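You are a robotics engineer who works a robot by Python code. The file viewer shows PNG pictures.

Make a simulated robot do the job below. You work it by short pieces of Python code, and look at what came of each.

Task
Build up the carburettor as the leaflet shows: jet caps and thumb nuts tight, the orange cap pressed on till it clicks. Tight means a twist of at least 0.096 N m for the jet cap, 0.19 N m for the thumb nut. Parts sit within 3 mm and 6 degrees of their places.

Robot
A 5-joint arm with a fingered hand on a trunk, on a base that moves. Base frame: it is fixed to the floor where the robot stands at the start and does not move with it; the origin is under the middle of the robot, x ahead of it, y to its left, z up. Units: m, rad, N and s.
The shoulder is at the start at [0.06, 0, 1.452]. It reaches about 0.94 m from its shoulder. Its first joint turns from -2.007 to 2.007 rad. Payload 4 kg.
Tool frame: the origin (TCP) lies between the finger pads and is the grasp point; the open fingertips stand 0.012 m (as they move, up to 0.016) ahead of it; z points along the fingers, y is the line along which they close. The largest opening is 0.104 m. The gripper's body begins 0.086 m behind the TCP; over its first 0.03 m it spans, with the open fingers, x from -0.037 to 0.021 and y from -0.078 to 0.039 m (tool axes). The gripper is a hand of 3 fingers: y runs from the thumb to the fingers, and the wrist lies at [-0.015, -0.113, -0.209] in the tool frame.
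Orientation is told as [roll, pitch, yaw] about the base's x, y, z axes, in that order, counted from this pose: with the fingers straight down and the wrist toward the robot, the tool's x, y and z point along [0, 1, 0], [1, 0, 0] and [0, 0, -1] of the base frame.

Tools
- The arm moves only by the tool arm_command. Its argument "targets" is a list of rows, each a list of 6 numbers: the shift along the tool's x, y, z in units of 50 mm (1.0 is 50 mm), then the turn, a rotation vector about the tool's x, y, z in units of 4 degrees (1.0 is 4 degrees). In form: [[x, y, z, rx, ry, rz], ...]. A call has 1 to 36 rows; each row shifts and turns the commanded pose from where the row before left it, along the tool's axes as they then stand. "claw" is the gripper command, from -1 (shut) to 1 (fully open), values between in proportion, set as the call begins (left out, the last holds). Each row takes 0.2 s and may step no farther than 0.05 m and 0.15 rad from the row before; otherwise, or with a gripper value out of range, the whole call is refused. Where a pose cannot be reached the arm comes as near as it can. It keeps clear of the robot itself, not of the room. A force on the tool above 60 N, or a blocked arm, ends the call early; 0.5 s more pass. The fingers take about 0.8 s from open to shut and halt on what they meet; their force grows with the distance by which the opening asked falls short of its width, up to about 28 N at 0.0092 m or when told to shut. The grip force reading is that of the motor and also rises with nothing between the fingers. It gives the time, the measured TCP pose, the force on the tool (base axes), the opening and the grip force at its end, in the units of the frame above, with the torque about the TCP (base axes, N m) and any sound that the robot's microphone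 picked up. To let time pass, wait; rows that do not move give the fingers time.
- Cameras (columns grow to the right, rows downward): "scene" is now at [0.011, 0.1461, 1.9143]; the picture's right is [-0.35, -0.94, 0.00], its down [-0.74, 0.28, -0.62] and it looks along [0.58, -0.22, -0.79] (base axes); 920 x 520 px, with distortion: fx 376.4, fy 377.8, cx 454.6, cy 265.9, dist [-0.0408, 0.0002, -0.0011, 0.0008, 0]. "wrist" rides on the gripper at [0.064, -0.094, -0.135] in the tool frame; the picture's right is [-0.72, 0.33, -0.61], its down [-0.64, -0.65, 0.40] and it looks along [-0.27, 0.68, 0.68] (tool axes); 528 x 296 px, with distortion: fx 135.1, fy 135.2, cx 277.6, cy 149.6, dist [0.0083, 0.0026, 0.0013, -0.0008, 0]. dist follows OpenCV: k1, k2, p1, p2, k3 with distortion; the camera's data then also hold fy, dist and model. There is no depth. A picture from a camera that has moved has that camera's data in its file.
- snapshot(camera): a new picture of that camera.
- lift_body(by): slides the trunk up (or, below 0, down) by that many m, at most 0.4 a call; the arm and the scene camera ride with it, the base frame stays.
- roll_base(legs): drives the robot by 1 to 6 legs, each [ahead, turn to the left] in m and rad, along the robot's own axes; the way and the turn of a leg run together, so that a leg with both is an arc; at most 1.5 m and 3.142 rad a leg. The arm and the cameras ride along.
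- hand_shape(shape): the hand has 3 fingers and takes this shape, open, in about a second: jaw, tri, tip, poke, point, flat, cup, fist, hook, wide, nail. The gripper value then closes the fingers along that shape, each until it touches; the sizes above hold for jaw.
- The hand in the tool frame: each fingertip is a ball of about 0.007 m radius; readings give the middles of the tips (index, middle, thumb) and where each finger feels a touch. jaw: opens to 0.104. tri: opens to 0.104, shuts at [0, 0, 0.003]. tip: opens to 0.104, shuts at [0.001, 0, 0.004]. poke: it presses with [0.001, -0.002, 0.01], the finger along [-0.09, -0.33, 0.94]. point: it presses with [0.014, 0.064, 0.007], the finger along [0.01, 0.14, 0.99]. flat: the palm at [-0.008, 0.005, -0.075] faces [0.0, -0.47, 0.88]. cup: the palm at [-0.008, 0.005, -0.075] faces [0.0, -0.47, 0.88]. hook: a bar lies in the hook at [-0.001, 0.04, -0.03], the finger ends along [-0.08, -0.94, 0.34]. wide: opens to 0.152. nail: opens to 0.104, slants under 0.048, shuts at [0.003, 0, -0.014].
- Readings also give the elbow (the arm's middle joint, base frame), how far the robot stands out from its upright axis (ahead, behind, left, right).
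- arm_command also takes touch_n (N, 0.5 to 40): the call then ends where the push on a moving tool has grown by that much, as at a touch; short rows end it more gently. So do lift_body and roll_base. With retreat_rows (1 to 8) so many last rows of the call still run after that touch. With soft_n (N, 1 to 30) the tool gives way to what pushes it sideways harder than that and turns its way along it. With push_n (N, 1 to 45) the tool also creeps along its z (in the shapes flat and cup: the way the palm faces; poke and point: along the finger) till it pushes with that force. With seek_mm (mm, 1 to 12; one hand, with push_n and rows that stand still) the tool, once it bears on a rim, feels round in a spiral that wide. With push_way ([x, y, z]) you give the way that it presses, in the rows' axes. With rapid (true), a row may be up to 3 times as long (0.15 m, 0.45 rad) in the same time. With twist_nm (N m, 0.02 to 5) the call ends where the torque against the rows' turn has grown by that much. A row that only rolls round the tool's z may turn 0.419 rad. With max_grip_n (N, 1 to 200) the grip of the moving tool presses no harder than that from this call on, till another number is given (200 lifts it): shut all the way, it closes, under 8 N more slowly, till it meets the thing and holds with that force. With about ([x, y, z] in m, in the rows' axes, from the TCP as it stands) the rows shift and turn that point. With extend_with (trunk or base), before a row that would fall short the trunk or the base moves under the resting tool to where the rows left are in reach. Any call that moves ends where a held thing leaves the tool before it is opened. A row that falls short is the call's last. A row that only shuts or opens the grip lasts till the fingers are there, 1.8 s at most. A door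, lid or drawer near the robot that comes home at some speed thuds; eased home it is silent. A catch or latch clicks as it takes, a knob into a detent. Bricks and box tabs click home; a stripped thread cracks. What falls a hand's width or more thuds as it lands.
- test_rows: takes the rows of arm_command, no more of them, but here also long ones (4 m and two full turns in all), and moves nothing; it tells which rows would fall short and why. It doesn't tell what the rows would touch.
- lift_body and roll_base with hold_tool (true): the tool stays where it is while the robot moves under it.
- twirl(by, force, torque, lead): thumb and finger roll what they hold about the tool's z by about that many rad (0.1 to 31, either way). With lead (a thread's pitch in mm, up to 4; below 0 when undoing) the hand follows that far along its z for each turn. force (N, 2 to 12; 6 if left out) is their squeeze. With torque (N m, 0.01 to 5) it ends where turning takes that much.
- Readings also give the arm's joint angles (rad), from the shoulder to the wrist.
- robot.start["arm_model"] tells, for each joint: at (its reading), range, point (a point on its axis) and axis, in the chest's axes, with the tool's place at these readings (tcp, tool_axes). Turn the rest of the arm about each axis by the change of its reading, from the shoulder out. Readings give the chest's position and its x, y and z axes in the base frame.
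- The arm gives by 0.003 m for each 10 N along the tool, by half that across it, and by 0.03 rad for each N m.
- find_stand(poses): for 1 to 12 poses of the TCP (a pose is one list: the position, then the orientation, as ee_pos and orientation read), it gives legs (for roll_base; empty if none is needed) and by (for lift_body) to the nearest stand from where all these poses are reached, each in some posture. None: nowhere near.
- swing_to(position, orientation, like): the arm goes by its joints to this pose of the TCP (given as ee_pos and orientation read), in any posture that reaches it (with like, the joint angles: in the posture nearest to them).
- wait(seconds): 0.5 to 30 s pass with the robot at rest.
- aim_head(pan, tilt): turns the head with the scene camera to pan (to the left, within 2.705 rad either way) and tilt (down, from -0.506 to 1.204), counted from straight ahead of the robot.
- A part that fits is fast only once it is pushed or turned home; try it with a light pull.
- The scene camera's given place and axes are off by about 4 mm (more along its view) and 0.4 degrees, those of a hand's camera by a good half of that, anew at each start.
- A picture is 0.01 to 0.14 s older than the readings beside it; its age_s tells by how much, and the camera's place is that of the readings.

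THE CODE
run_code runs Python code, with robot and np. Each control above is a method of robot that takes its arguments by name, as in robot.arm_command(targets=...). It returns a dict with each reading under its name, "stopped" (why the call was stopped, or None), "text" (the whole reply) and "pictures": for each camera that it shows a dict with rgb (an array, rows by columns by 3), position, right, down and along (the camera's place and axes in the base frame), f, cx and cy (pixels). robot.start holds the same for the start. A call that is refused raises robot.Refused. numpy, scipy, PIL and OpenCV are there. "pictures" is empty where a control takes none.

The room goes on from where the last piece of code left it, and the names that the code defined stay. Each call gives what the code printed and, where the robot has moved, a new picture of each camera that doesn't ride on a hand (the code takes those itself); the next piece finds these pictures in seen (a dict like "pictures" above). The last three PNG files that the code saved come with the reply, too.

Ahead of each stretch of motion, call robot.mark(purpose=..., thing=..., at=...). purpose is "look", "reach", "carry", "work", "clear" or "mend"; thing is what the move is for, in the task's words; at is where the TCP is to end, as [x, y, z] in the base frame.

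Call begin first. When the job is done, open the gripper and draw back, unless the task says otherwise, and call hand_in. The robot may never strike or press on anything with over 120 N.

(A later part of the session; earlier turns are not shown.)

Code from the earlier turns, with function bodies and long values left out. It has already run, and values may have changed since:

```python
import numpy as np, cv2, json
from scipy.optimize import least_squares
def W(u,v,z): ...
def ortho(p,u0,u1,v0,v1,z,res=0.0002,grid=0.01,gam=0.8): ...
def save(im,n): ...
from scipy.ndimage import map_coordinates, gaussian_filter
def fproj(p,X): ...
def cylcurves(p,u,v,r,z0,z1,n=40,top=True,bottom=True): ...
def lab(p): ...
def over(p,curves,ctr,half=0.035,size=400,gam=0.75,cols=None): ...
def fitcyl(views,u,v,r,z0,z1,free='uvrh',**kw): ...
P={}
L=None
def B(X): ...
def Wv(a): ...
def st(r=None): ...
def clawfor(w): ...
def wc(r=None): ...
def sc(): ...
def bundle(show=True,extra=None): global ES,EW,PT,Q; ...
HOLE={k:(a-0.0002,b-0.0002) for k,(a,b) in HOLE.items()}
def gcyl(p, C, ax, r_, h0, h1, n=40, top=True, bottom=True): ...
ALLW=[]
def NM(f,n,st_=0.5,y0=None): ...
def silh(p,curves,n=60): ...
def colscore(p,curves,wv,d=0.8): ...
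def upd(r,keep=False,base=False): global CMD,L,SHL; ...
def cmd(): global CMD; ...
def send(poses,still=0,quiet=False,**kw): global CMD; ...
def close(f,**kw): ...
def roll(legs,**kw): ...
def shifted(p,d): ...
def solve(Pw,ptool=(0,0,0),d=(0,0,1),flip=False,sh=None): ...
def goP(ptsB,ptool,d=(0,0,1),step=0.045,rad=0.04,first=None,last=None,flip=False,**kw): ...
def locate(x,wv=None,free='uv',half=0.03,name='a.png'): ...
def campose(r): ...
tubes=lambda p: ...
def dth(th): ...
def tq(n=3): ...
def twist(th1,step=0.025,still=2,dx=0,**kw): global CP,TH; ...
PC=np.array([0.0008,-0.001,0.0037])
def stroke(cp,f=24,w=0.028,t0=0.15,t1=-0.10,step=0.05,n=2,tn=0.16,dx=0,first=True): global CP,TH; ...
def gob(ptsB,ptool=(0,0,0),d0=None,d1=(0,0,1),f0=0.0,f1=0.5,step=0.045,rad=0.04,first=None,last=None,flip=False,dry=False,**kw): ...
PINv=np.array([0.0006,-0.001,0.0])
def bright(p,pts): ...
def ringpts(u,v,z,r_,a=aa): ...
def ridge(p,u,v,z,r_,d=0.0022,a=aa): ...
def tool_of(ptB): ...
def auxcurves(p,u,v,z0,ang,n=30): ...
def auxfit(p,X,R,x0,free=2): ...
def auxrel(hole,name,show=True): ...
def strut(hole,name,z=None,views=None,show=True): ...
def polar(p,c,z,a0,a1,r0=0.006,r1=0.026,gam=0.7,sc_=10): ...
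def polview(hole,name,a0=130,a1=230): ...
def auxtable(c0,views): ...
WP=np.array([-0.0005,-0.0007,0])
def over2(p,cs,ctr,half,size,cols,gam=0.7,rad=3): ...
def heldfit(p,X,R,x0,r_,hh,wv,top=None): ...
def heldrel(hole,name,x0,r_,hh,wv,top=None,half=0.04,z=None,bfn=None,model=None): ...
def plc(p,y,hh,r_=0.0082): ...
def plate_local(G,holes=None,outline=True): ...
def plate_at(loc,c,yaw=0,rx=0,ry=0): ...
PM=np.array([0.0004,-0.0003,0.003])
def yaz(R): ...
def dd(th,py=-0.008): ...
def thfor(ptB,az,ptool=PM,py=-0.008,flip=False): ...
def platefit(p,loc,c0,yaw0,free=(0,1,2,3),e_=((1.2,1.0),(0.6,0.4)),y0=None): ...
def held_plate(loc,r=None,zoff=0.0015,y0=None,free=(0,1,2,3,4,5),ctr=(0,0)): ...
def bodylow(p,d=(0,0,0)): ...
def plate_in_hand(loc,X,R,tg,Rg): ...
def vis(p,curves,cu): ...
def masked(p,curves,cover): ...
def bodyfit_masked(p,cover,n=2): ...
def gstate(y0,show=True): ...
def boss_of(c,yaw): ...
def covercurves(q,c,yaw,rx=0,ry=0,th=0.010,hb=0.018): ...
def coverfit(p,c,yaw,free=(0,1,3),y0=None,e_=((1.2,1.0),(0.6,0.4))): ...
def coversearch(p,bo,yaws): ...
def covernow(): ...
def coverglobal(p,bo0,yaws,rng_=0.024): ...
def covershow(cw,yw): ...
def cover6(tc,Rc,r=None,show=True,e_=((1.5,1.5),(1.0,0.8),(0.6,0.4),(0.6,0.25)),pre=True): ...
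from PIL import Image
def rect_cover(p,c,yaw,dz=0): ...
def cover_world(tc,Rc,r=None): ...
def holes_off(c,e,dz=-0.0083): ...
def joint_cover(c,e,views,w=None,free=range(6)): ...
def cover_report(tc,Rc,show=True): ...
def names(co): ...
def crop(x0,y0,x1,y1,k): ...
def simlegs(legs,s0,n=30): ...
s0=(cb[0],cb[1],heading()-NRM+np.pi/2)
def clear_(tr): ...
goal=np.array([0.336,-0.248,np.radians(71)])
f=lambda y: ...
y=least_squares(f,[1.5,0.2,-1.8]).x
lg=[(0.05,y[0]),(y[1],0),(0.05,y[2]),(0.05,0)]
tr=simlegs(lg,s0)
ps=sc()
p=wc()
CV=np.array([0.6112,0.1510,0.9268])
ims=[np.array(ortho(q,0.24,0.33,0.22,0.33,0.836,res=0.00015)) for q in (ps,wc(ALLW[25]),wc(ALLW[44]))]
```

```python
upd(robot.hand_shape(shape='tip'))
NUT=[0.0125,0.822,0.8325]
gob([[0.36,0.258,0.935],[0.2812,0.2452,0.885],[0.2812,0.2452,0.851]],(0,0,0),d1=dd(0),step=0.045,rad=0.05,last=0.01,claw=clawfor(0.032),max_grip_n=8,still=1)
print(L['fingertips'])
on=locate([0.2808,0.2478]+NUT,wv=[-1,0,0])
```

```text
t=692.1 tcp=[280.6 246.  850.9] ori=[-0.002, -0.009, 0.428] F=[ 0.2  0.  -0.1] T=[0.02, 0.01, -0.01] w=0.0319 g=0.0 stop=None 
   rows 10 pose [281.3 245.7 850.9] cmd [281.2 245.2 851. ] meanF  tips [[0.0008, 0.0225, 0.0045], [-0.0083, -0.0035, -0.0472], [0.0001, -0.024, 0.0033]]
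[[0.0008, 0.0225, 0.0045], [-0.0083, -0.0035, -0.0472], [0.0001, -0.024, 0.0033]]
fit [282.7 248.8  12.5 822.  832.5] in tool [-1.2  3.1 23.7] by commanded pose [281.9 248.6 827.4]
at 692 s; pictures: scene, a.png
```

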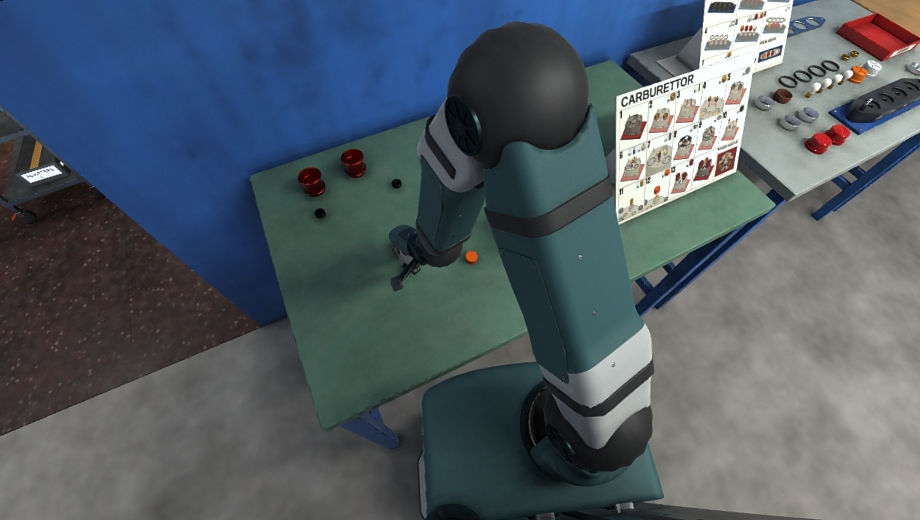

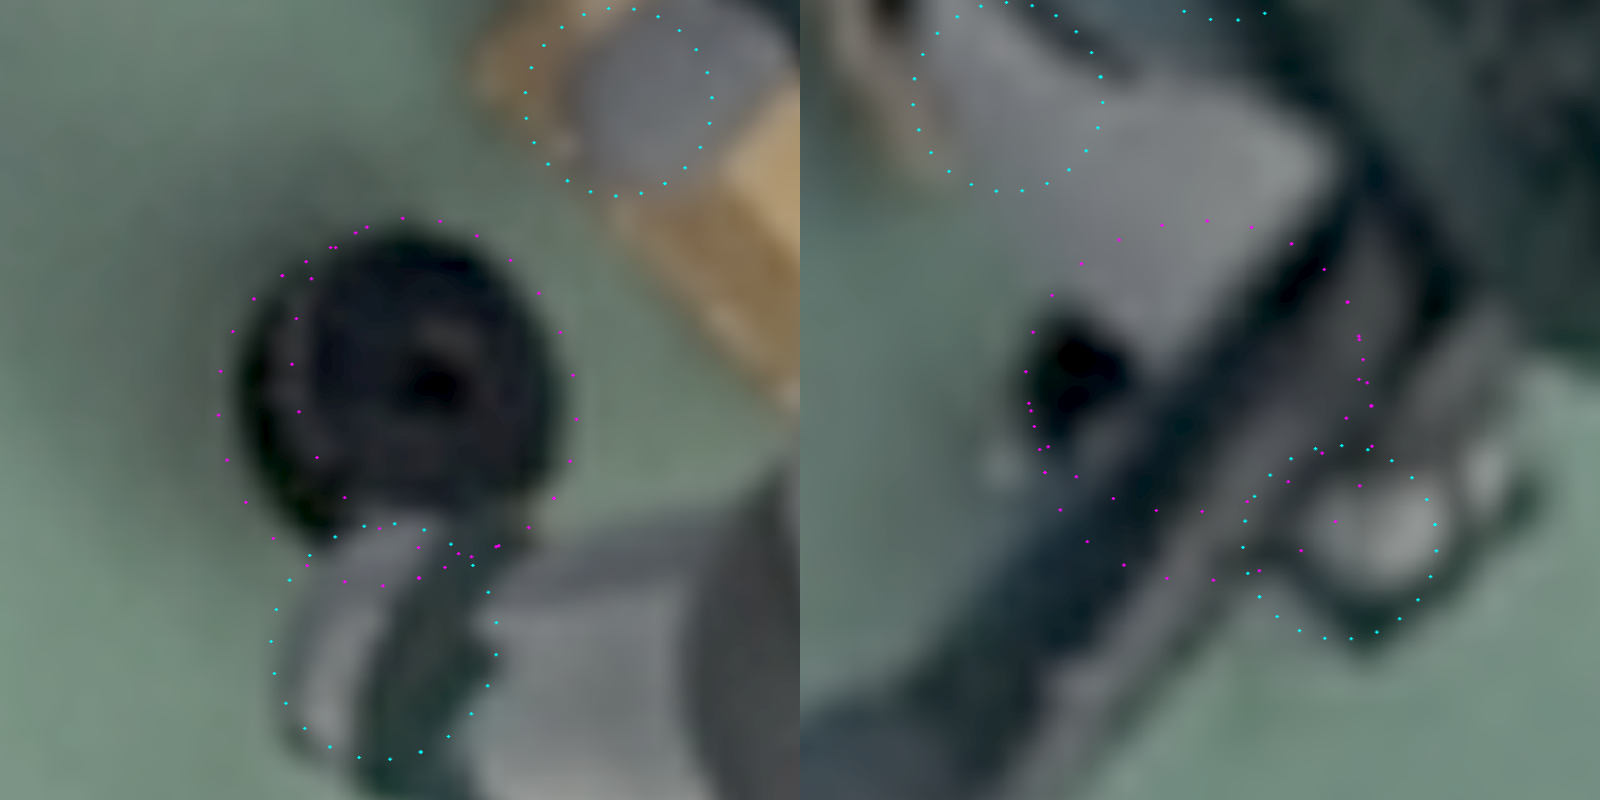

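```python
pt_=np.array([-0.0005,0.0021,0])
goP([[on[0],on[1],0.8345]],pt_,dd(0),step=0.008,last=0.003,touch_n=2.0)
print(L.get('touch'))
close(8)
print(L.get('touch'))
on2=locate([0.2827,0.2475,0.012,0.822,0.8325],wv=[-1,0,0])
```

```text
t=693.3 tcp=[281.5 246.6 835.6] ori=[-0.002, -0.007, 0.428] F=[-1.1  1.  -0.3] T=[-0.02, -0.02, 0.03] w=0.0319 g=0.1 stop=None 
   rows 4 pose [280.8 246.7 835.5] cmd [281.7 246.5 834.5] meanF  tips [[0.0008, 0.0225, 0.0045], [-0.0083, -0.0035, -0.0472], [0.0001, -0.024, 0.0033]]
None
t=694.6 tcp=[281.6 246.7 835.5] ori=[-0.002, -0.007, 0.428] F=[-0.2  0.2 -0.1] T=[0.01, 0.0, 0.0] w=0.0206 g=7.9 stop=None {'touch': [[-0.0004, 0.0129, 0.0039], None, [0.0015, -0.0108, 0.0033]]}
   rows 1 pose [280.8 246.7 835.4] cmd [281.7 246.5 834.5] meanF [ 0. -0.  0.] tips [[0.0015, 0.018, 0.004], [-0.0098, -0.0035, -0.0513], [0.0015, -0.0162, 0.0031]]
[[-0.0004, 0.0129, 0.0039], None, [0.0015, -0.0108, 0.0033]]
fit [279.6 249.   12.  822.  832.5] in tool [0.  2.1 8.1] by commanded pose [281.4 248.6 826.4]
at 695 s; pictures: scene, a.png
```

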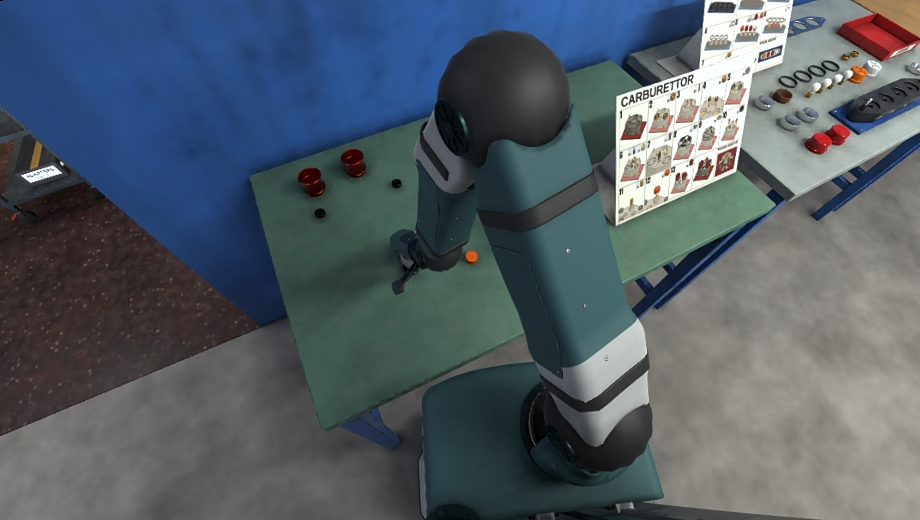

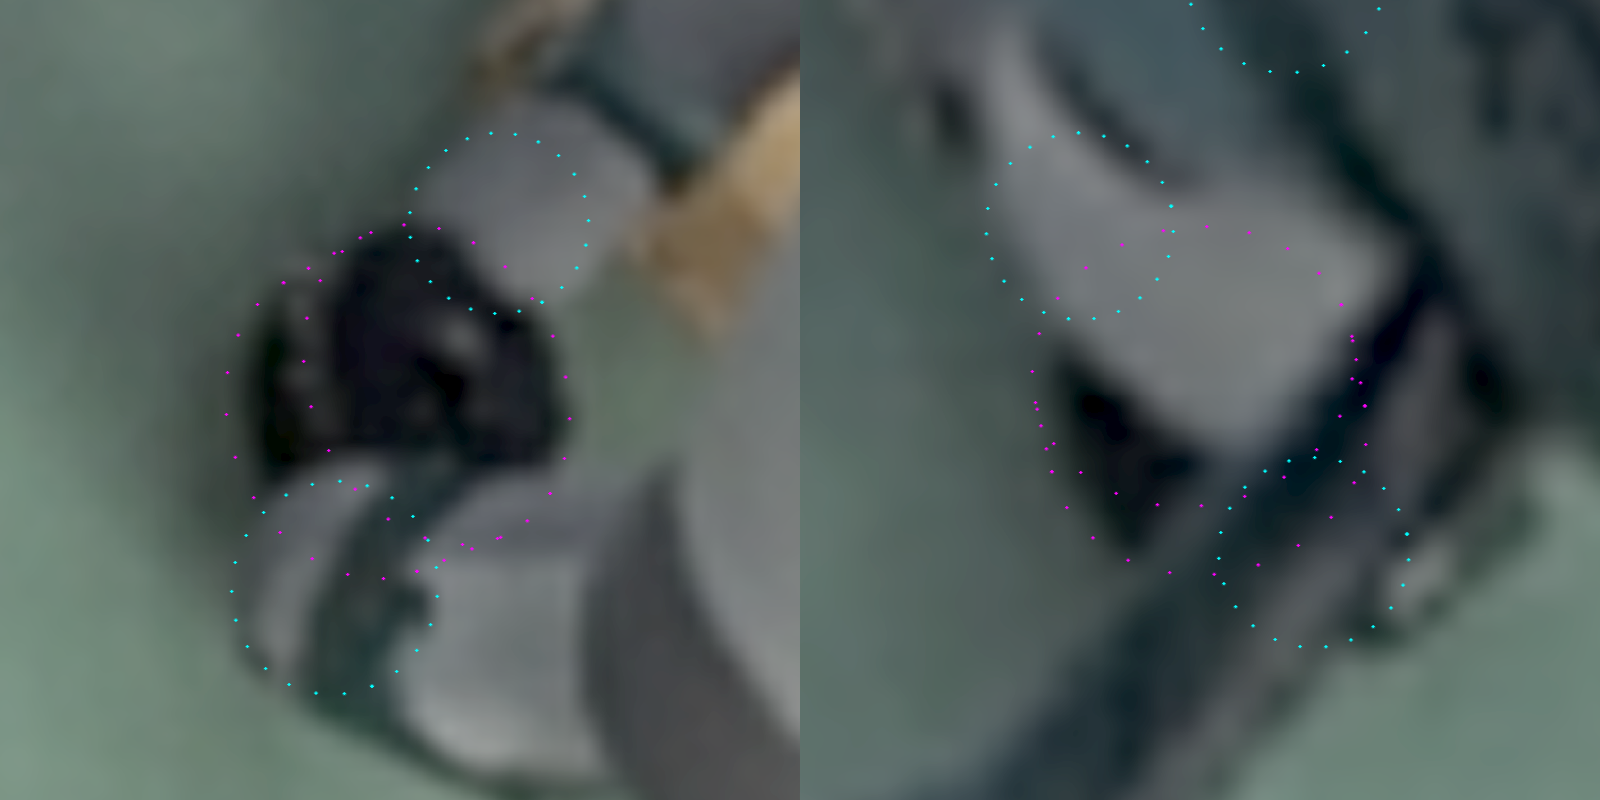

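```python
NP=np.array([0.0006,0.0006,0.0])
sR=HOLE['studR']+[0.0006,0.0002]
robot.mark(purpose='carry',thing='thumb nut',at=[float(a) for a in W(sR[0],sR[1],0.95)])
goP([[0.283,0.246,0.875],[0.47,0.235,0.985],[sR[0]-0.01,sR[1],0.985],[sR[0],sR[1],0.9655]],NP,dd(0),step=0.045,rad=0.04,first=0.008,last=0.008,still=1)
print(L.get('touch'))
p=wc();ps=sc();X,R=campose(L)
save(np.hstack([over(q,[],W(sR[0]-0.02,sR[1]-0.01,0.94),0.07,900,gam=0.7) for q in(p,ps)]),'a.png')
```

```text
Traceback (most recent call last):
  File "code223", line 2, in <module>
    sR=HOLE['studR']+[0.0006,0.0002]
       ~~~~~~~~~~~~~^~~~~~~~~~~~~~~~
TypeError: can only concatenate tuple (not "list") to tuple
at 695 s; pictures: none, as the robot has not moved
```

```python
NP=np.array([0.0006,0.0006,0.0])
sR=np.array(HOLE['studR'])+[0.0006,0.0002]
robot.mark(purpose='carry',thing='thumb nut',at=[float(a) for a in W(sR[0],sR[1],0.95)])
goP([[0.283,0.246,0.875],[0.47,0.235,0.985],[sR[0]-0.01,sR[1],0.985],[sR[0],sR[1],0.9655]],NP,dd(0),step=0.045,rad=0.04,first=0.008,last=0.008,still=1)
print(L.get('touch'))
p=wc();ps=sc();X,R=campose(L)
save(np.hstack([over(q,[],W(sR[0]-0.02,sR[1]-0.01,0.94),0.07,900,gam=0.7) for q in(p,ps)]),'a.png')
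```

```text
t=697.8 tcp=[669.  208.3 965.8] ori=[0.0, -0.006, -0.41] F=[ 0.3  0.3 -1. ] T=[0.0, -0.02, 0.0] w=0.0218 g=8.0 stop=None {'touch': [[-0.0004, 0.0122, 0.0026], None, [0.0008, -0.0105, 0.0026]]}
   rows 14 pose [669.8 208.  965.7] cmd [669.4 208.  965.5] meanF  tips [[0.0005, 0.0174, 0.003], [-0.0087, -0.0021, -0.0591], [0.0004, -0.0158, 0.0018]]
[[-0.0004, 0.0122, 0.0026], None, [0.0008, -0.0105, 0.0026]]
at 698 s; pictures: scene, a.png
```

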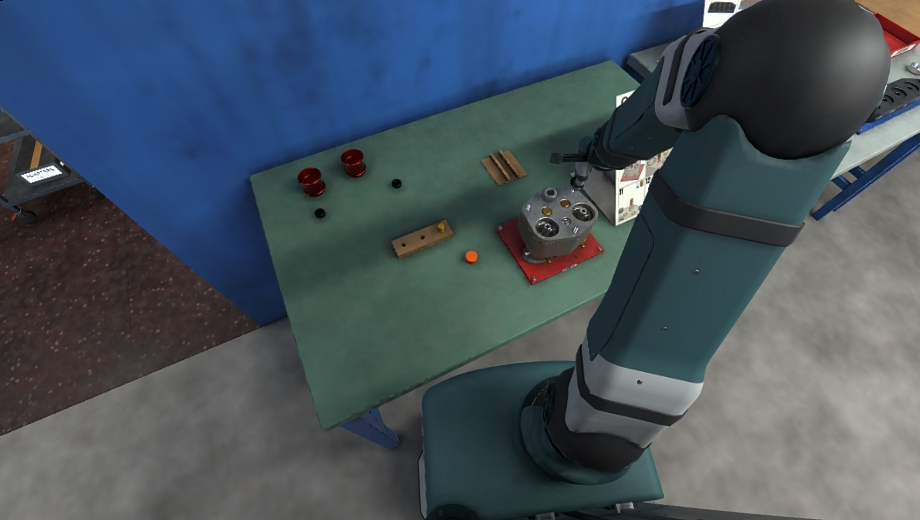

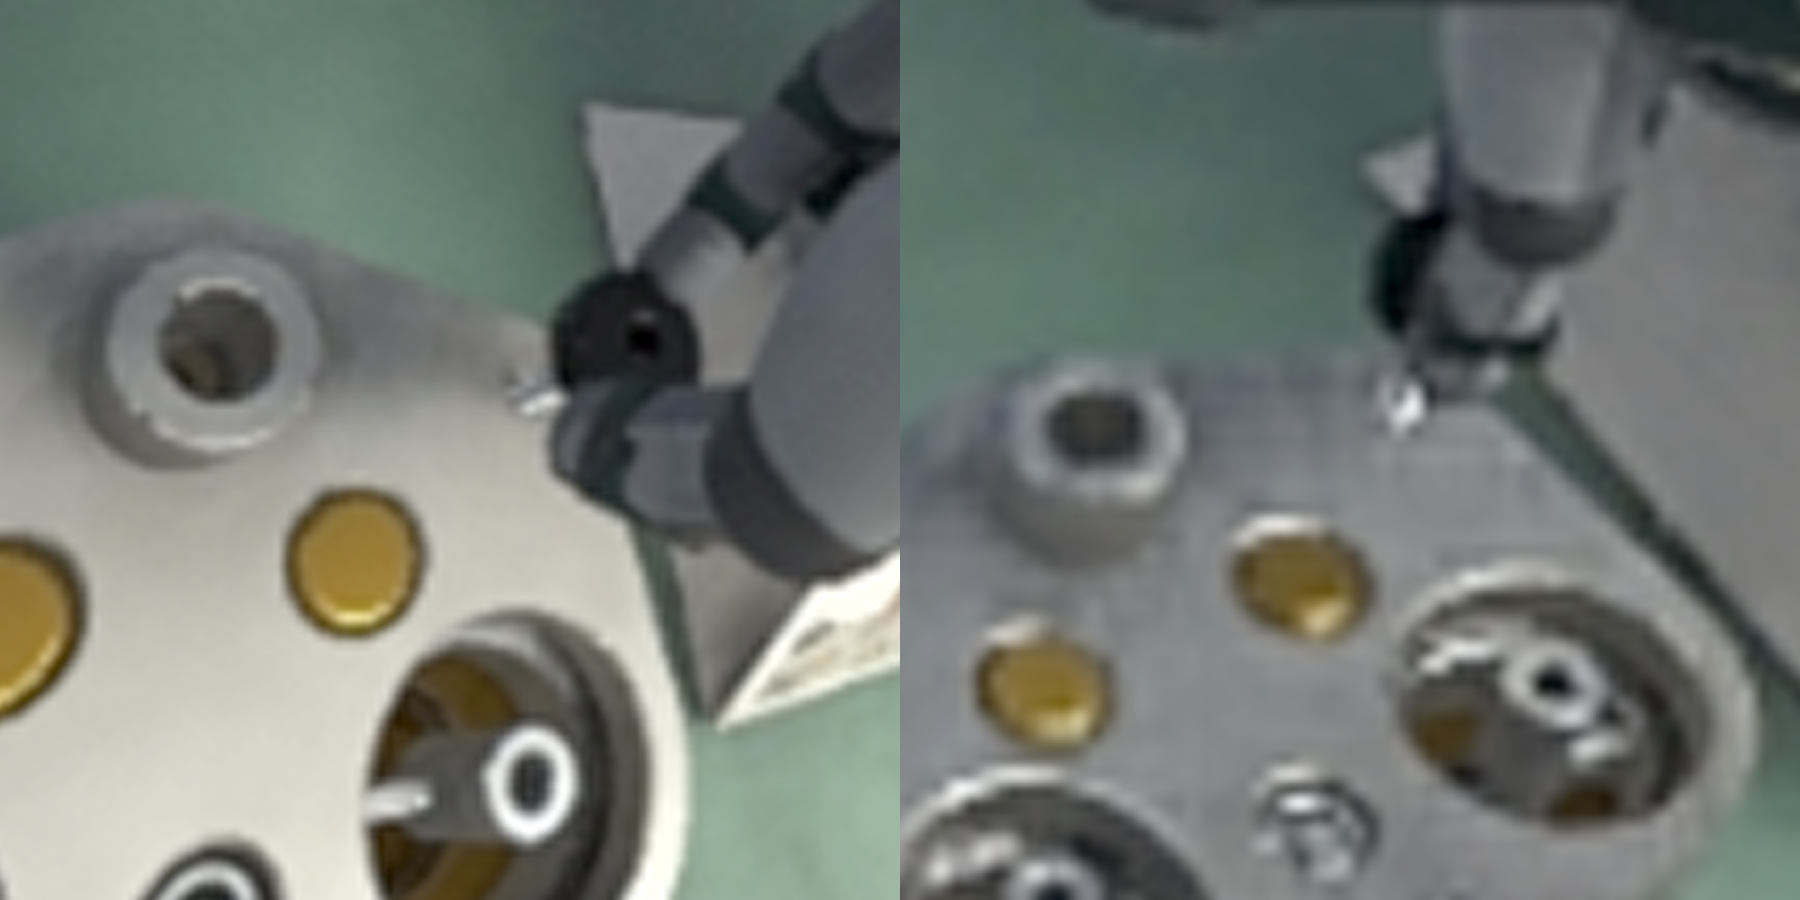

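```python
VW=[wc(r) for r in ALLW if r['time'] in (676.0,677.5,688.6,697.8)];print(len(VW))
def topfit(q,c,r_,z,wv):
    cu=lambda d:[W(c[0]+d[0]*1e-3+r_*np.cos(np.linspace(0,2*np.pi,40)),c[1]+d[1]*1e-3+r_*np.sin(np.linspace(0,2*np.pi,40)),z)]
    d=NM(lambda d:-colscore(q,cu(d),wv,1.2),2,1.0);return NM(lambda d:-colscore(q,cu(d),wv,0.8),2,0.3,d)
rowsI=[]
for q in VW+[ps]:
    c2,e2=joint_cover(CV,np.zeros(3),[q],free=(0,1,5));c3,e3=joint_cover(c2,e2,[q],free=(0,1,2,5))
    d=(c2-CV)*1000;qq=shifted(q,d)
    js=[np.round(topfit(qq,HOLE[n],0.0088,0.9275,[0,0,1]),1) for n in('jetL','jetR')]
    ss=[np.round((fitcyl([qq],*HOLE[n],0.003,0.9275,0.9446,free='uv',n=24)[:2]-HOLE[n])*1000,1) for n in('studL','studR','studF')]
    print(np.round(B(np.array(q['position']))*1000),'cov',np.round(d,1),np.round(np.degrees(e2[2]),2),'z',np.round((c3-CV)*1000,1),'jets',js,'studs',ss)
    rowsI.append(np.vstack([over(qq,cylcurves(qq,*HOLE[n],0.003,0.9275,0.9446,n=14),W(*HOLE[n],0.936),0.016,300,gam=0.8) for n in('studL','studR','studF')]))
save(np.hstack(rowsI),'a.png')
s_=robot.snapshot(camera='wrist');print(s_.keys())
```

```text
4
[ 534.  118. 1086.] cov [3.1 0.5 0. ] -0.17 z [2.6 0.4 1.4] jets [array([-0.4, -0.6]), array([ 0.5, -0.7])] studs [array([-0.9,  1. ]), array([-1.2,  0. ]), array([-1. ,  0.4])]
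[ 522.  113. 1157.] cov [ 2.3 -0.1  0. ] -0.19 z [ 1.4 -0.3  2.3] jets [array([-0.1, -0.5]), array([ 0.3, -0.7])] studs [array([-0.7,  0.1]), array([-0. ,  0.5]), array([-1.5, -0.8])]
[ 427.  217. 1156.] cov [ 2.2 -0.2  0. ] -0.13 z [ 1.  -0.1  1.8] jets [array([ 0.3, -0.6]), array([ 0.6, -0.9])] studs [array([-2.7,  1.1]), array([-3.7,  1.6]), array([0., 0.])]
[ 561.  173. 1102.] cov [ 3.1 -1.1  0. ] -0.14 z [ 2.3 -0.8  2.8] jets [array([-0.3, -0.2]), array([ 0.3, -0.5])] studs [array([ 1.4, -1.2]), array([-1.8, -0.1]), array([-0.8,  0.7])]
[ 188. -175. 1569.] cov [1.1 0.4 0. ] -0.21 z [ 0.6 -0.1  0.9] jets [array([-0.2, -0.6]), array([-0.1, -1.1])] studs [array([-1.8, -1.1]), array([-2.5, -1. ]), array([-3.3, -2.2])]
dict_keys(['stopped', 'text', 'taken', 'pictures'])
at 698 s; pictures: a.png
```

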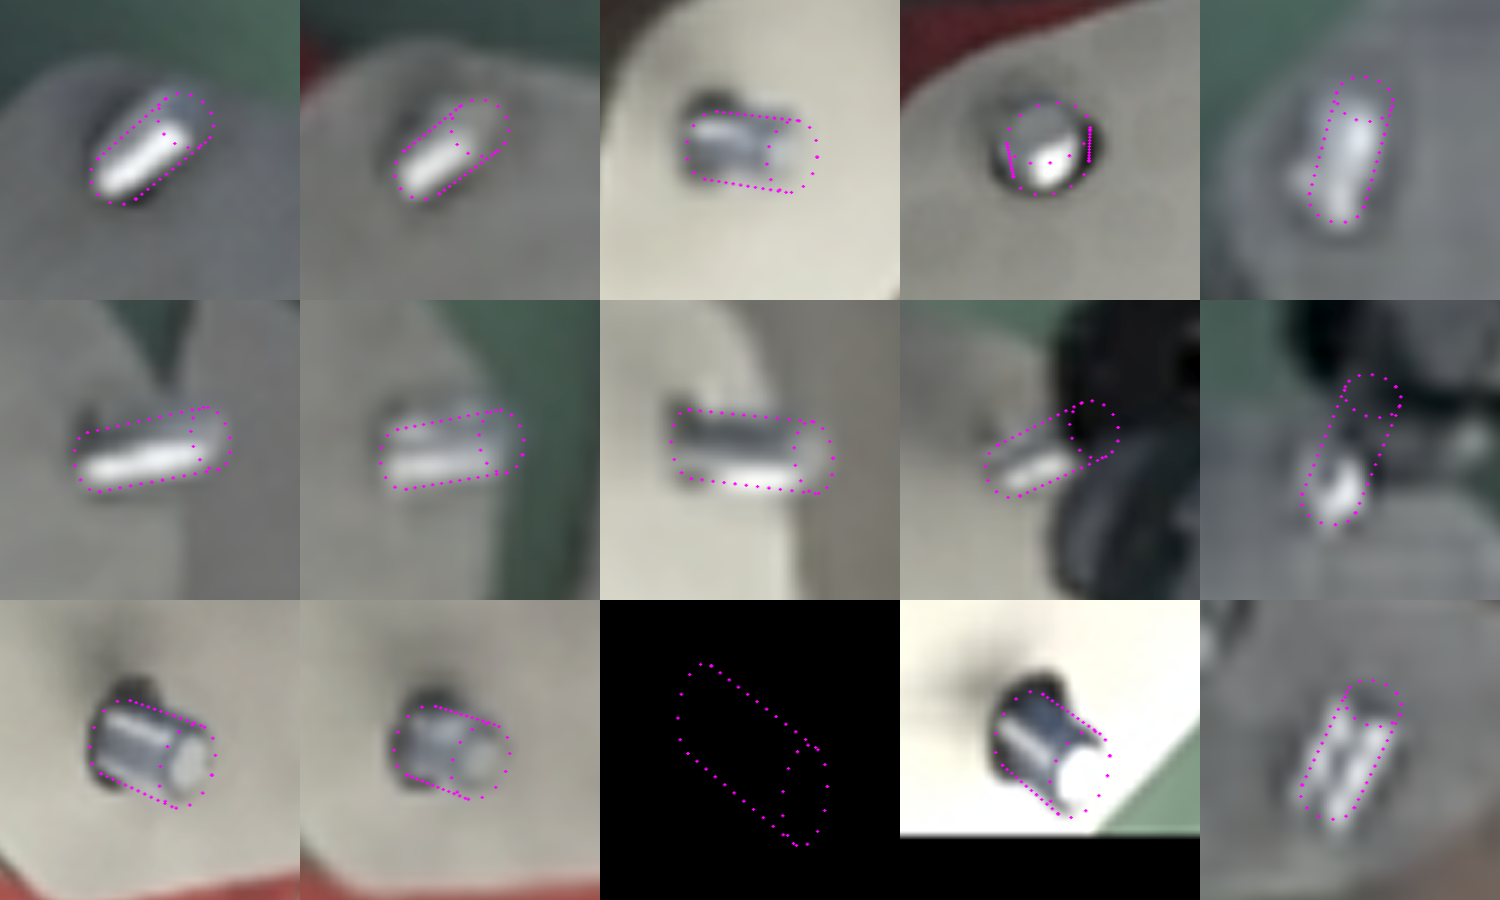

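```python
CV=np.array([0.6111,0.1513,0.9286])
def covreg(q,free=(0,1)):
    c2,e2=joint_cover(CV,np.array([0,0,-0.003]),[q],free=free);return (c2-CV)*1000
def darkspot(q,pw,rad=2.5):
    g=lab(q)[...,0];c=fproj(q,pw)
    for i in range(6):
        yy,xx=np.mgrid[int(c[1])-5:int(c[1])+7,int(c[0])-5:int(c[0])+7];m=np.hypot(xx-c[0],yy-c[1])<rad
        v=g[yy,xx];ring=(np.hypot(xx-c[0],yy-c[1])>=rad)&(np.hypot(xx-c[0],yy-c[1])<rad+1.5);w=np.maximum(np.median(v[ring])-v,0)*m
        c=np.array([(xx*w).sum(),(yy*w).sum()])/w.sum()
    return c
def px_to_tool(q,X,R,c,z):
    f=lambda y:fproj(q,X+R@[y[0],y[1],z])-c
    return least_squares(f,[0,0],x_scale=0.001).x
def nutsil(q,X,R,zb,h,r_=0.0118,x0=(0,0.001),free_r=False):
    tips=np.array(L['fingertips'])
    def cur(d): return gcyl(q,X+R@[x0[0]+d[0]*1e-3,x0[1]+d[1]*1e-3,zb],-R[:,2],r_+(d[2]*1e-3 if free_r else 0),0,h,n=48)
    def sc_(d,e):
        s_,nn=silh(q,cur(d));F=-lab(q)[...,0]
        ok=np.ones(len(s_),bool)
        for t,rp in((tips[0],6.5),(tips[2],9.5),(tips[2]+[0,-0.003,-0.008],10),(tips[2]+[0,-0.006,-0.016],11)): ok&=np.linalg.norm(s_-fproj(q,X+R@t),axis=1)>rp
        a=s_-e*nn;b=s_+e*nn;g=map_coordinates(F,[a[:,1],a[:,0]],order=1)-map_coordinates(F,[b[:,1],b[:,0]],order=1)
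        return np.mean(np.sqrt(np.maximum(g[ok],0)+1))
    n=3 if free_r else 2
    d=NM(lambda d:-sc_(d,1.2),n,1.0);d=NM(lambda d:-sc_(d,0.7),n,0.4,d);return np.array(x0)+d[:2]*1e-3,r_+(d[2]*1e-3 if free_r else 0),cur(d)
p=wc();X,R=campose(L)
for zb,h in((0.0125,0.009),(0.0125,0.010),(0.0125,0.011),(0.0135,0.010)):
    xy,rr,cu=nutsil(p,X,R,zb,h,free_r=True);c=darkspot(p,X+R@[xy[0],xy[1],zb-h])
    print(zb,h,'sil',np.round(xy*1000,2),round(rr*1000,2),'hole',np.round(px_to_tool(p,X,R,c,zb-h+0.0005)*1000,2))
xy,rr,cu=nutsil(p,X,R,0.0125,0.010,free_r=True)
d=covreg(p);print('cover reg',d,covreg(p,(0,1,2)))
t=R.T@(Wv(np.r_[HOLE['studR'],0.9446]+d*1e-3)-X);print('stud top in tool',t*1000)
p0=wc(ALLW[-2]);X_,R_=campose(ALLW[-2])
save(np.hstack([over(p,cu,X+R@[0,0,0.006],0.025,800,gam=0.5),over(p0,[],X_+R_@[0,0,0.006],0.025,800,gam=0.5)]),'a.png')
```

```text
0.0125 0.009 sil [-1.    2.95] 11.74 hole [-1.92  2.75]
0.0125 0.01 sil [-0.67  2.64] 11.43 hole [-1.46  2.05]
0.0125 0.011 sil [-0.24  2.63] 10.99 hole [-1.01  1.35]
0.0135 0.01 sil [-1.11  3.3 ] 11.52 hole [-1.92  2.75]
cover reg [ 2.478  -1.2521  0.    ] [ 2.2888 -1.1632  1.1675]
stud top in tool [-0.7479  0.0594 21.0757]
at 698 s; pictures: a.png
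```

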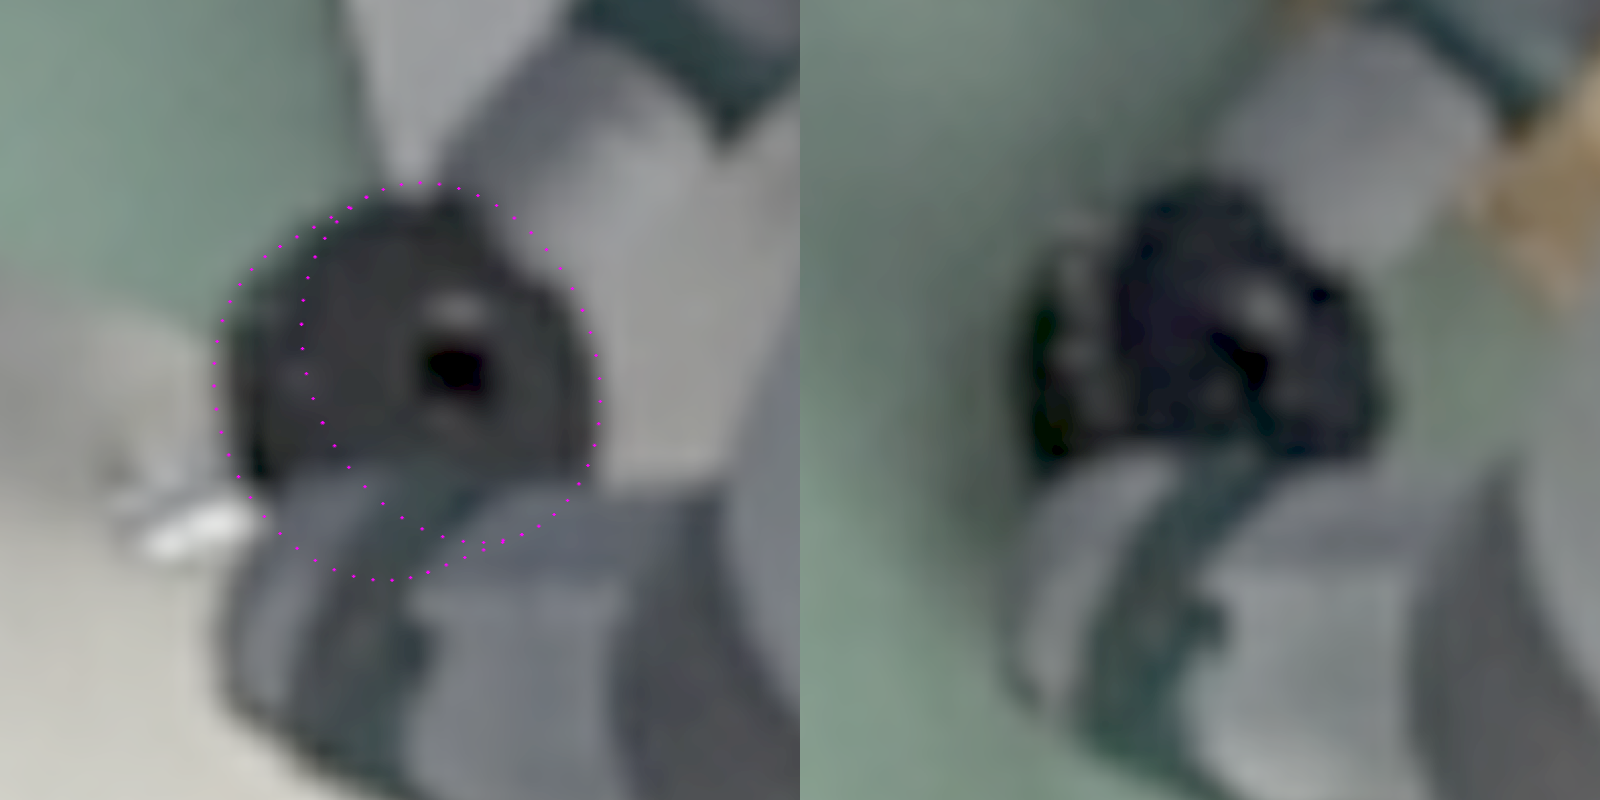

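```python
Xc,Rc_=cmd();tb=B(Xc+Rc_@[0.0001,-0.0012,0])
ps_=[solve(W(tb[0],tb[1],z_),(0,0,0),dd(0)) for z_ in(0.9625,0.9598,0.9575,0.955,0.952,0.949,0.946)]
send(ps_,touch_n=2.5)
print(L.get('touch'))
def nutview(n,half=0.03):
    p=wc();ps=sc();X,R=campose(L);d=covreg(p)
    t=R.T@(Wv(np.r_[HOLE[n],0.9446]+d*1e-3)-X);print('stud top in tool',np.round(t*1000,1),'reg',np.round(d,1))
    qq=shifted(p,d)
    save(np.hstack([over(qq,cylcurves(qq,*HOLE[n],0.003,0.9286,0.9446,n=14),W(*HOLE[n],0.94),half,800,gam=0.6),over(ps,[],W(*HOLE[n],0.94),half*1.3,800,gam=0.6)]),'a.png');return t
t=nutview('studR')
```

```text
t=699.9 tcp=[668.8 207.4 947. ] ori=[0.001, -0.006, -0.41] F=[0.4 0.4 1.2] T=[0.01, -0.01, -0.01] w=0.0206 g=7.6 stop=stopped in row 7: the force on the tool changed by as much as was asked; the commanded pose now lies on the row's line, as far along as the tool got {'touch': [[-0.0011, 0.013, 0.0032], None, [0.0012, -0.0105, 0.0029]]}
   rows 7 pose [668.7 207.7 947.7] cmd None meanF  tips [[0.0005, 0.0174, 0.003], [-0.0087, -0.0021, -0.0591], [-0.0004, -0.0162, 0.0031]]
[[-0.0011, 0.013, 0.0032], None, [0.0012, -0.0105, 0.0029]]
stud top in tool [-1.4  1.3  3.8] reg [ 1.9 -0.6  0. ]
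at 700 s; pictures: scene, a.png
```

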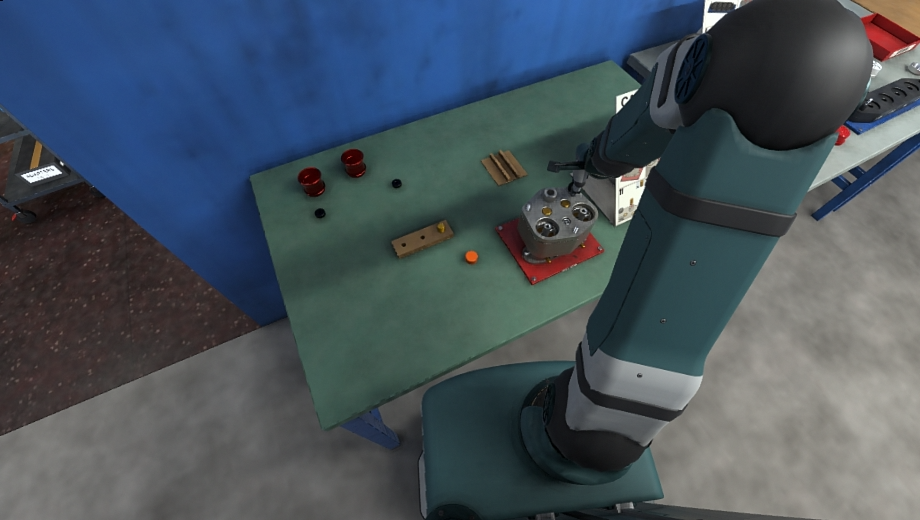

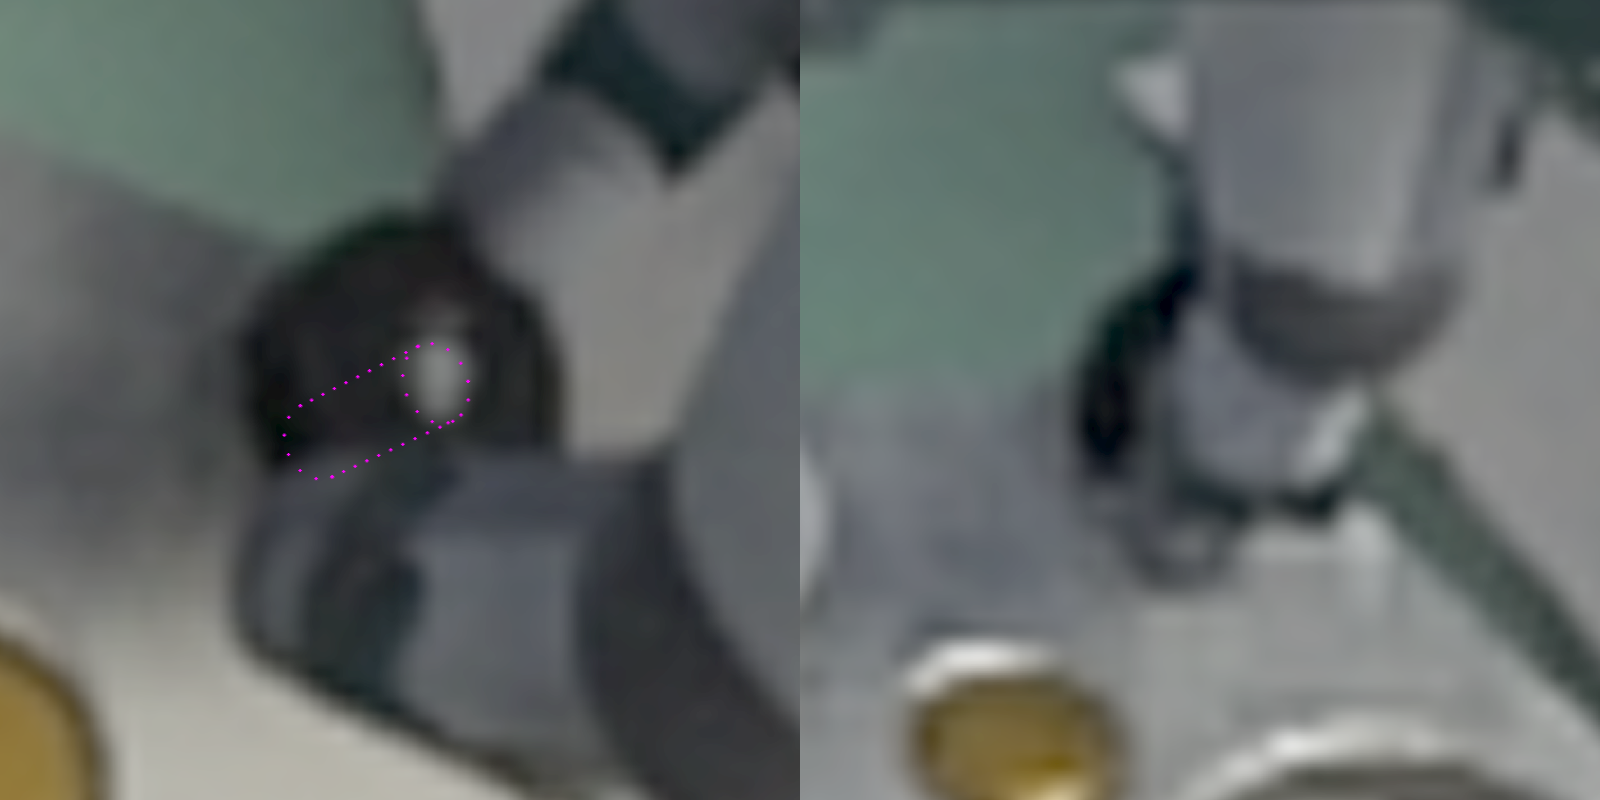

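```python
prev=None
for r in ALLW:
    if prev is not None and (r['time']-prev['time']>4.5) and 140<r['time']<470:
        print(prev['time'],'->',r['time'],np.round(B(np.array(prev['ee_pos']))*1000,1),np.round(B(np.array(r['ee_pos']))*1000,1),'|',r['stopped'],'|',[l for l in r['text'].split('\n') if 'roll' in l or 'twirl' in l or 'sound' in l])
    prev=r
```

```text
144.4 -> 162.9 [585.7 189.5 934.5] [587.5 188.  933.1] | None | ['fingers rolled: 6.266']
162.9 -> 197.4 [587.5 188.  933.1] [588.1 188.8 931.4] | None | ['fingers rolled: 9.46']
197.4 -> 210.6 [588.1 188.8 931.4] [586.7 187.4 927.8] | the wrist has no room to roll | ['fingers rolled: 1.082', 'stopped: the wrist has no room to roll']
231.4 -> 236.8 [586.9 187.6 930.4] [587.1 187.8 930.1] | the twist at the wrist rose to the torque asked for | ['fingers rolled: 0.332']
236.8 -> 247.9 [587.1 187.8 930.1] [587.1 187.7 930.1] | None | ['fingers rolled: 1.117']
258.6 -> 265.2 [585.8 185.4 929.9] [587.5 183.9 929.3] | None | []
268.7 -> 298.9 [587.7 187.6 928.5] [595.8 200.4 928.2] | it turns too hard, or the strokes slip, at about 0.05 N m | ['fingers rolled: 0.908']
320.2 -> 362.1 [635.8 188.2 934.7] [635.8 187.7 931.8] | None | ['fingers rolled: 13.998']
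362.1 -> 373.2 [635.8 187.7 931.8] [635.8 187.7 931.8] | None | ['fingers rolled: 0.698']
373.2 -> 382.4 [635.8 187.7 931.8] [635.8 187.4 931.4] | None | ['fingers rolled: 0.611']
382.4 -> 419.5 [635.8 187.4 931.4] [633.2 187.9 931.2] | it turns too hard, or the strokes slip, at about 0.03 N m | ['fingers rolled: 0.454']
420.4 -> 429.8 [635.5 188.2 929.5] [635.8 188.3 929.2] | None | ['fingers rolled: 0.506']
430.5 -> 440.1 [635.6 187.1 929.1] [634.4 185.9 931.3] | None | ['fingers rolled: 0.541']
at 700 s; pictures: none, as the robot has not moved
```

```python
def nutz(n,r=None,show=False):
    "height of the nut's top face on stud n, from the wrist picture"
    r=r or L;p=wc(r);X,R=campose(r);d=covreg(p);q=shifted(p,d);tips=np.array(r['fingertips']);c=HOLE[n]
    def sc_(zt,h,r_):
        s_,nn=silh(q,cylcurves(q,c[0],c[1],r_,zt-h,zt,n=60));F=-lab(q)[...,0];ok=np.ones(len(s_),bool)
        for t,rp in((tips[0],6.5),(tips[2],9.5),(tips[2]+[0,-0.003,-0.008],10),(tips[2]+[0,-0.006,-0.016],11)): ok&=np.linalg.norm(s_-fproj(p,X+R@t),axis=1)>rp
        a=s_-0.7*nn;b=s_+0.7*nn;g=map_coordinates(F,[a[:,1],a[:,0]],order=1)-map_coordinates(F,[b[:,1],b[:,0]],order=1)
        return np.mean(np.sqrt(np.maximum(g[ok],0)+1))
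    zs=np.arange(0.935,0.952,0.0001);z=zs[np.argmax([sc_(z,0.009,0.0116) for z in zs])]
    print('nut top',round(z*1000,1),'TCP z',round(B(X)[2]*1000,1),'axis in tool',np.round((R.T@(Wv(np.r_[c,z]+d*1e-3)-X))*1000,1))
    if show: save(np.hstack([over(q,cylcurves(q,c[0],c[1],0.0116,z-0.009,z,n=30),W(*c,0.94),0.03,800,gam=0.6),over(sc(),[],W(*c,0.94),0.04,800,gam=0.6)]),'a.png')
    return z
nutz('studR')
robot.mark(purpose='work',thing='thumb nut',at=[float(a) for a in W(*HOLE['studR'],0.942)])
upd(robot.twirl(by=4.5,force=7,lead=3.5));st();print(L['fingertips'],L.get('fingers rolled'))
nutz('studR',show=True)
```

```text
nut top 945.6 TCP z 948.4 axis in tool [-1.4  1.3  2.8]
t=716.5 tcp=[669.2 207.1 945.4] ori=[0.0, -0.006, -0.41] F=[-0.3 -0.2  0. ] T=[-0.01, 0.01, 0.03] w=0.0241 g=0.0 stop=None {'fingers rolled': 4.538, 'strokes': 8}
[[0.0083, 0.0198, 0.0042], [-0.0098, -0.0036, -0.052], [-0.0078, -0.0179, 0.0034]] 4.538
nut top 945.2 TCP z 945.7 axis in tool [-0.9  1.8  0.5]
at 717 s; pictures: scene, a.png
```

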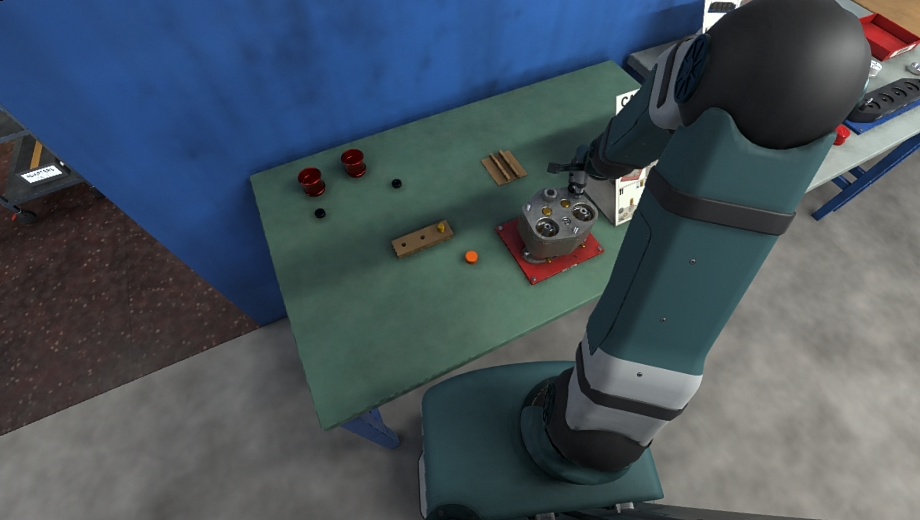

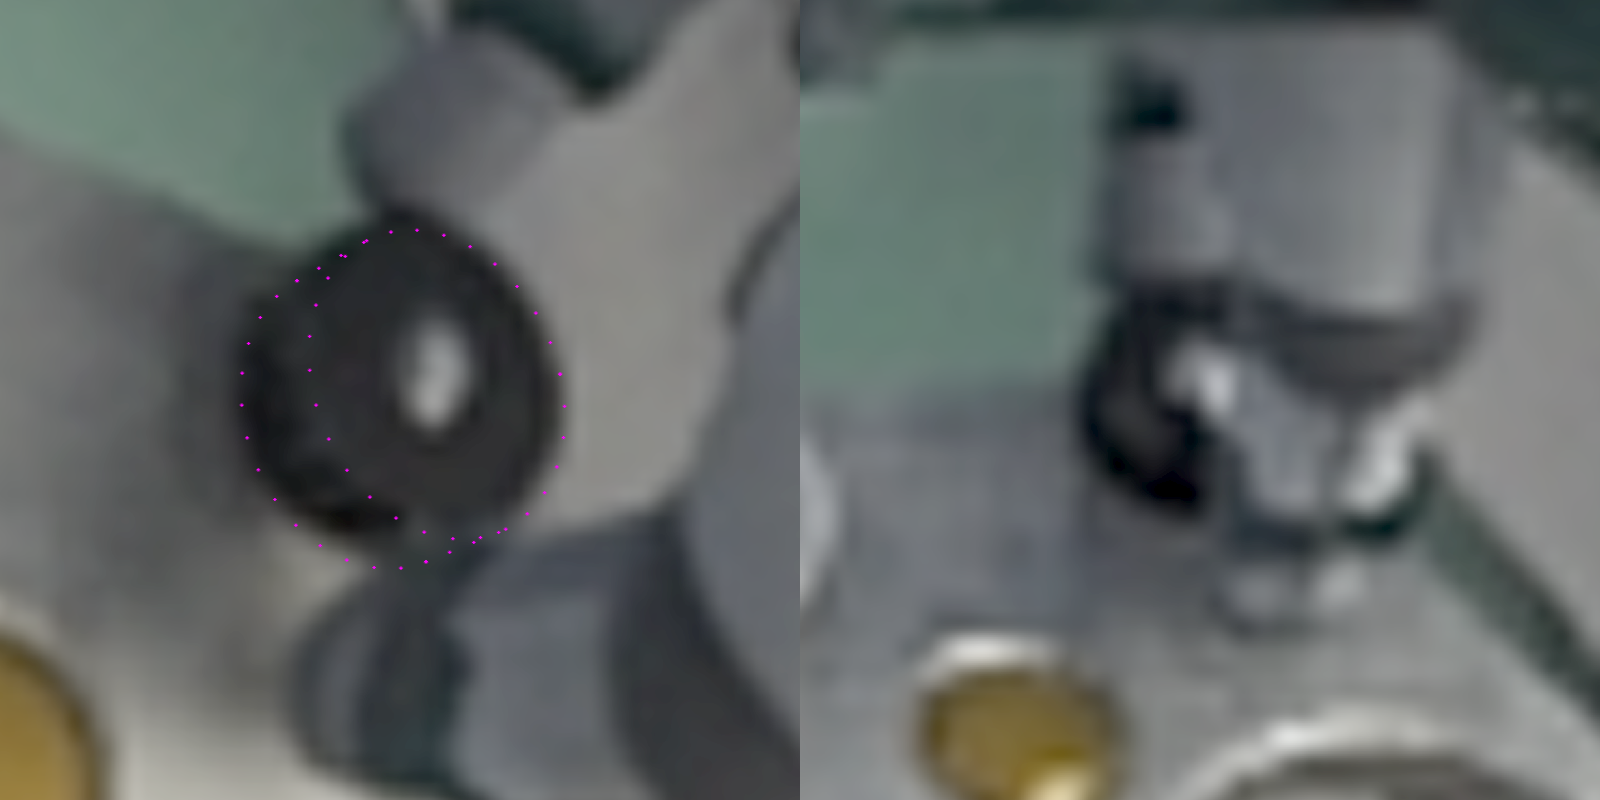

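```python
upd(robot.twirl(by=12,force=7,lead=1.3));st();print(L['fingertips'],L.get('fingers rolled'))
nutz('studR',show=True)
```

```text
t=752.6 tcp=[668.6 207.5 942.7] ori=[0.0, -0.006, -0.41] F=[-0.4  0.2  0. ] T=[-0.02, 0.0, 0.01] w=0.0242 g=0.0 stop=None {'fingers rolled': 11.973, 'strokes': 17}
[[0.0073, 0.0223, 0.0046], [-0.0074, -0.0027, -0.0477], [-0.008, -0.0189, 0.0044]] 11.973
nut top 942.2 TCP z 943.8 axis in tool [-1.1  1.3  1.6]
at 753 s; pictures: scene, a.png
```

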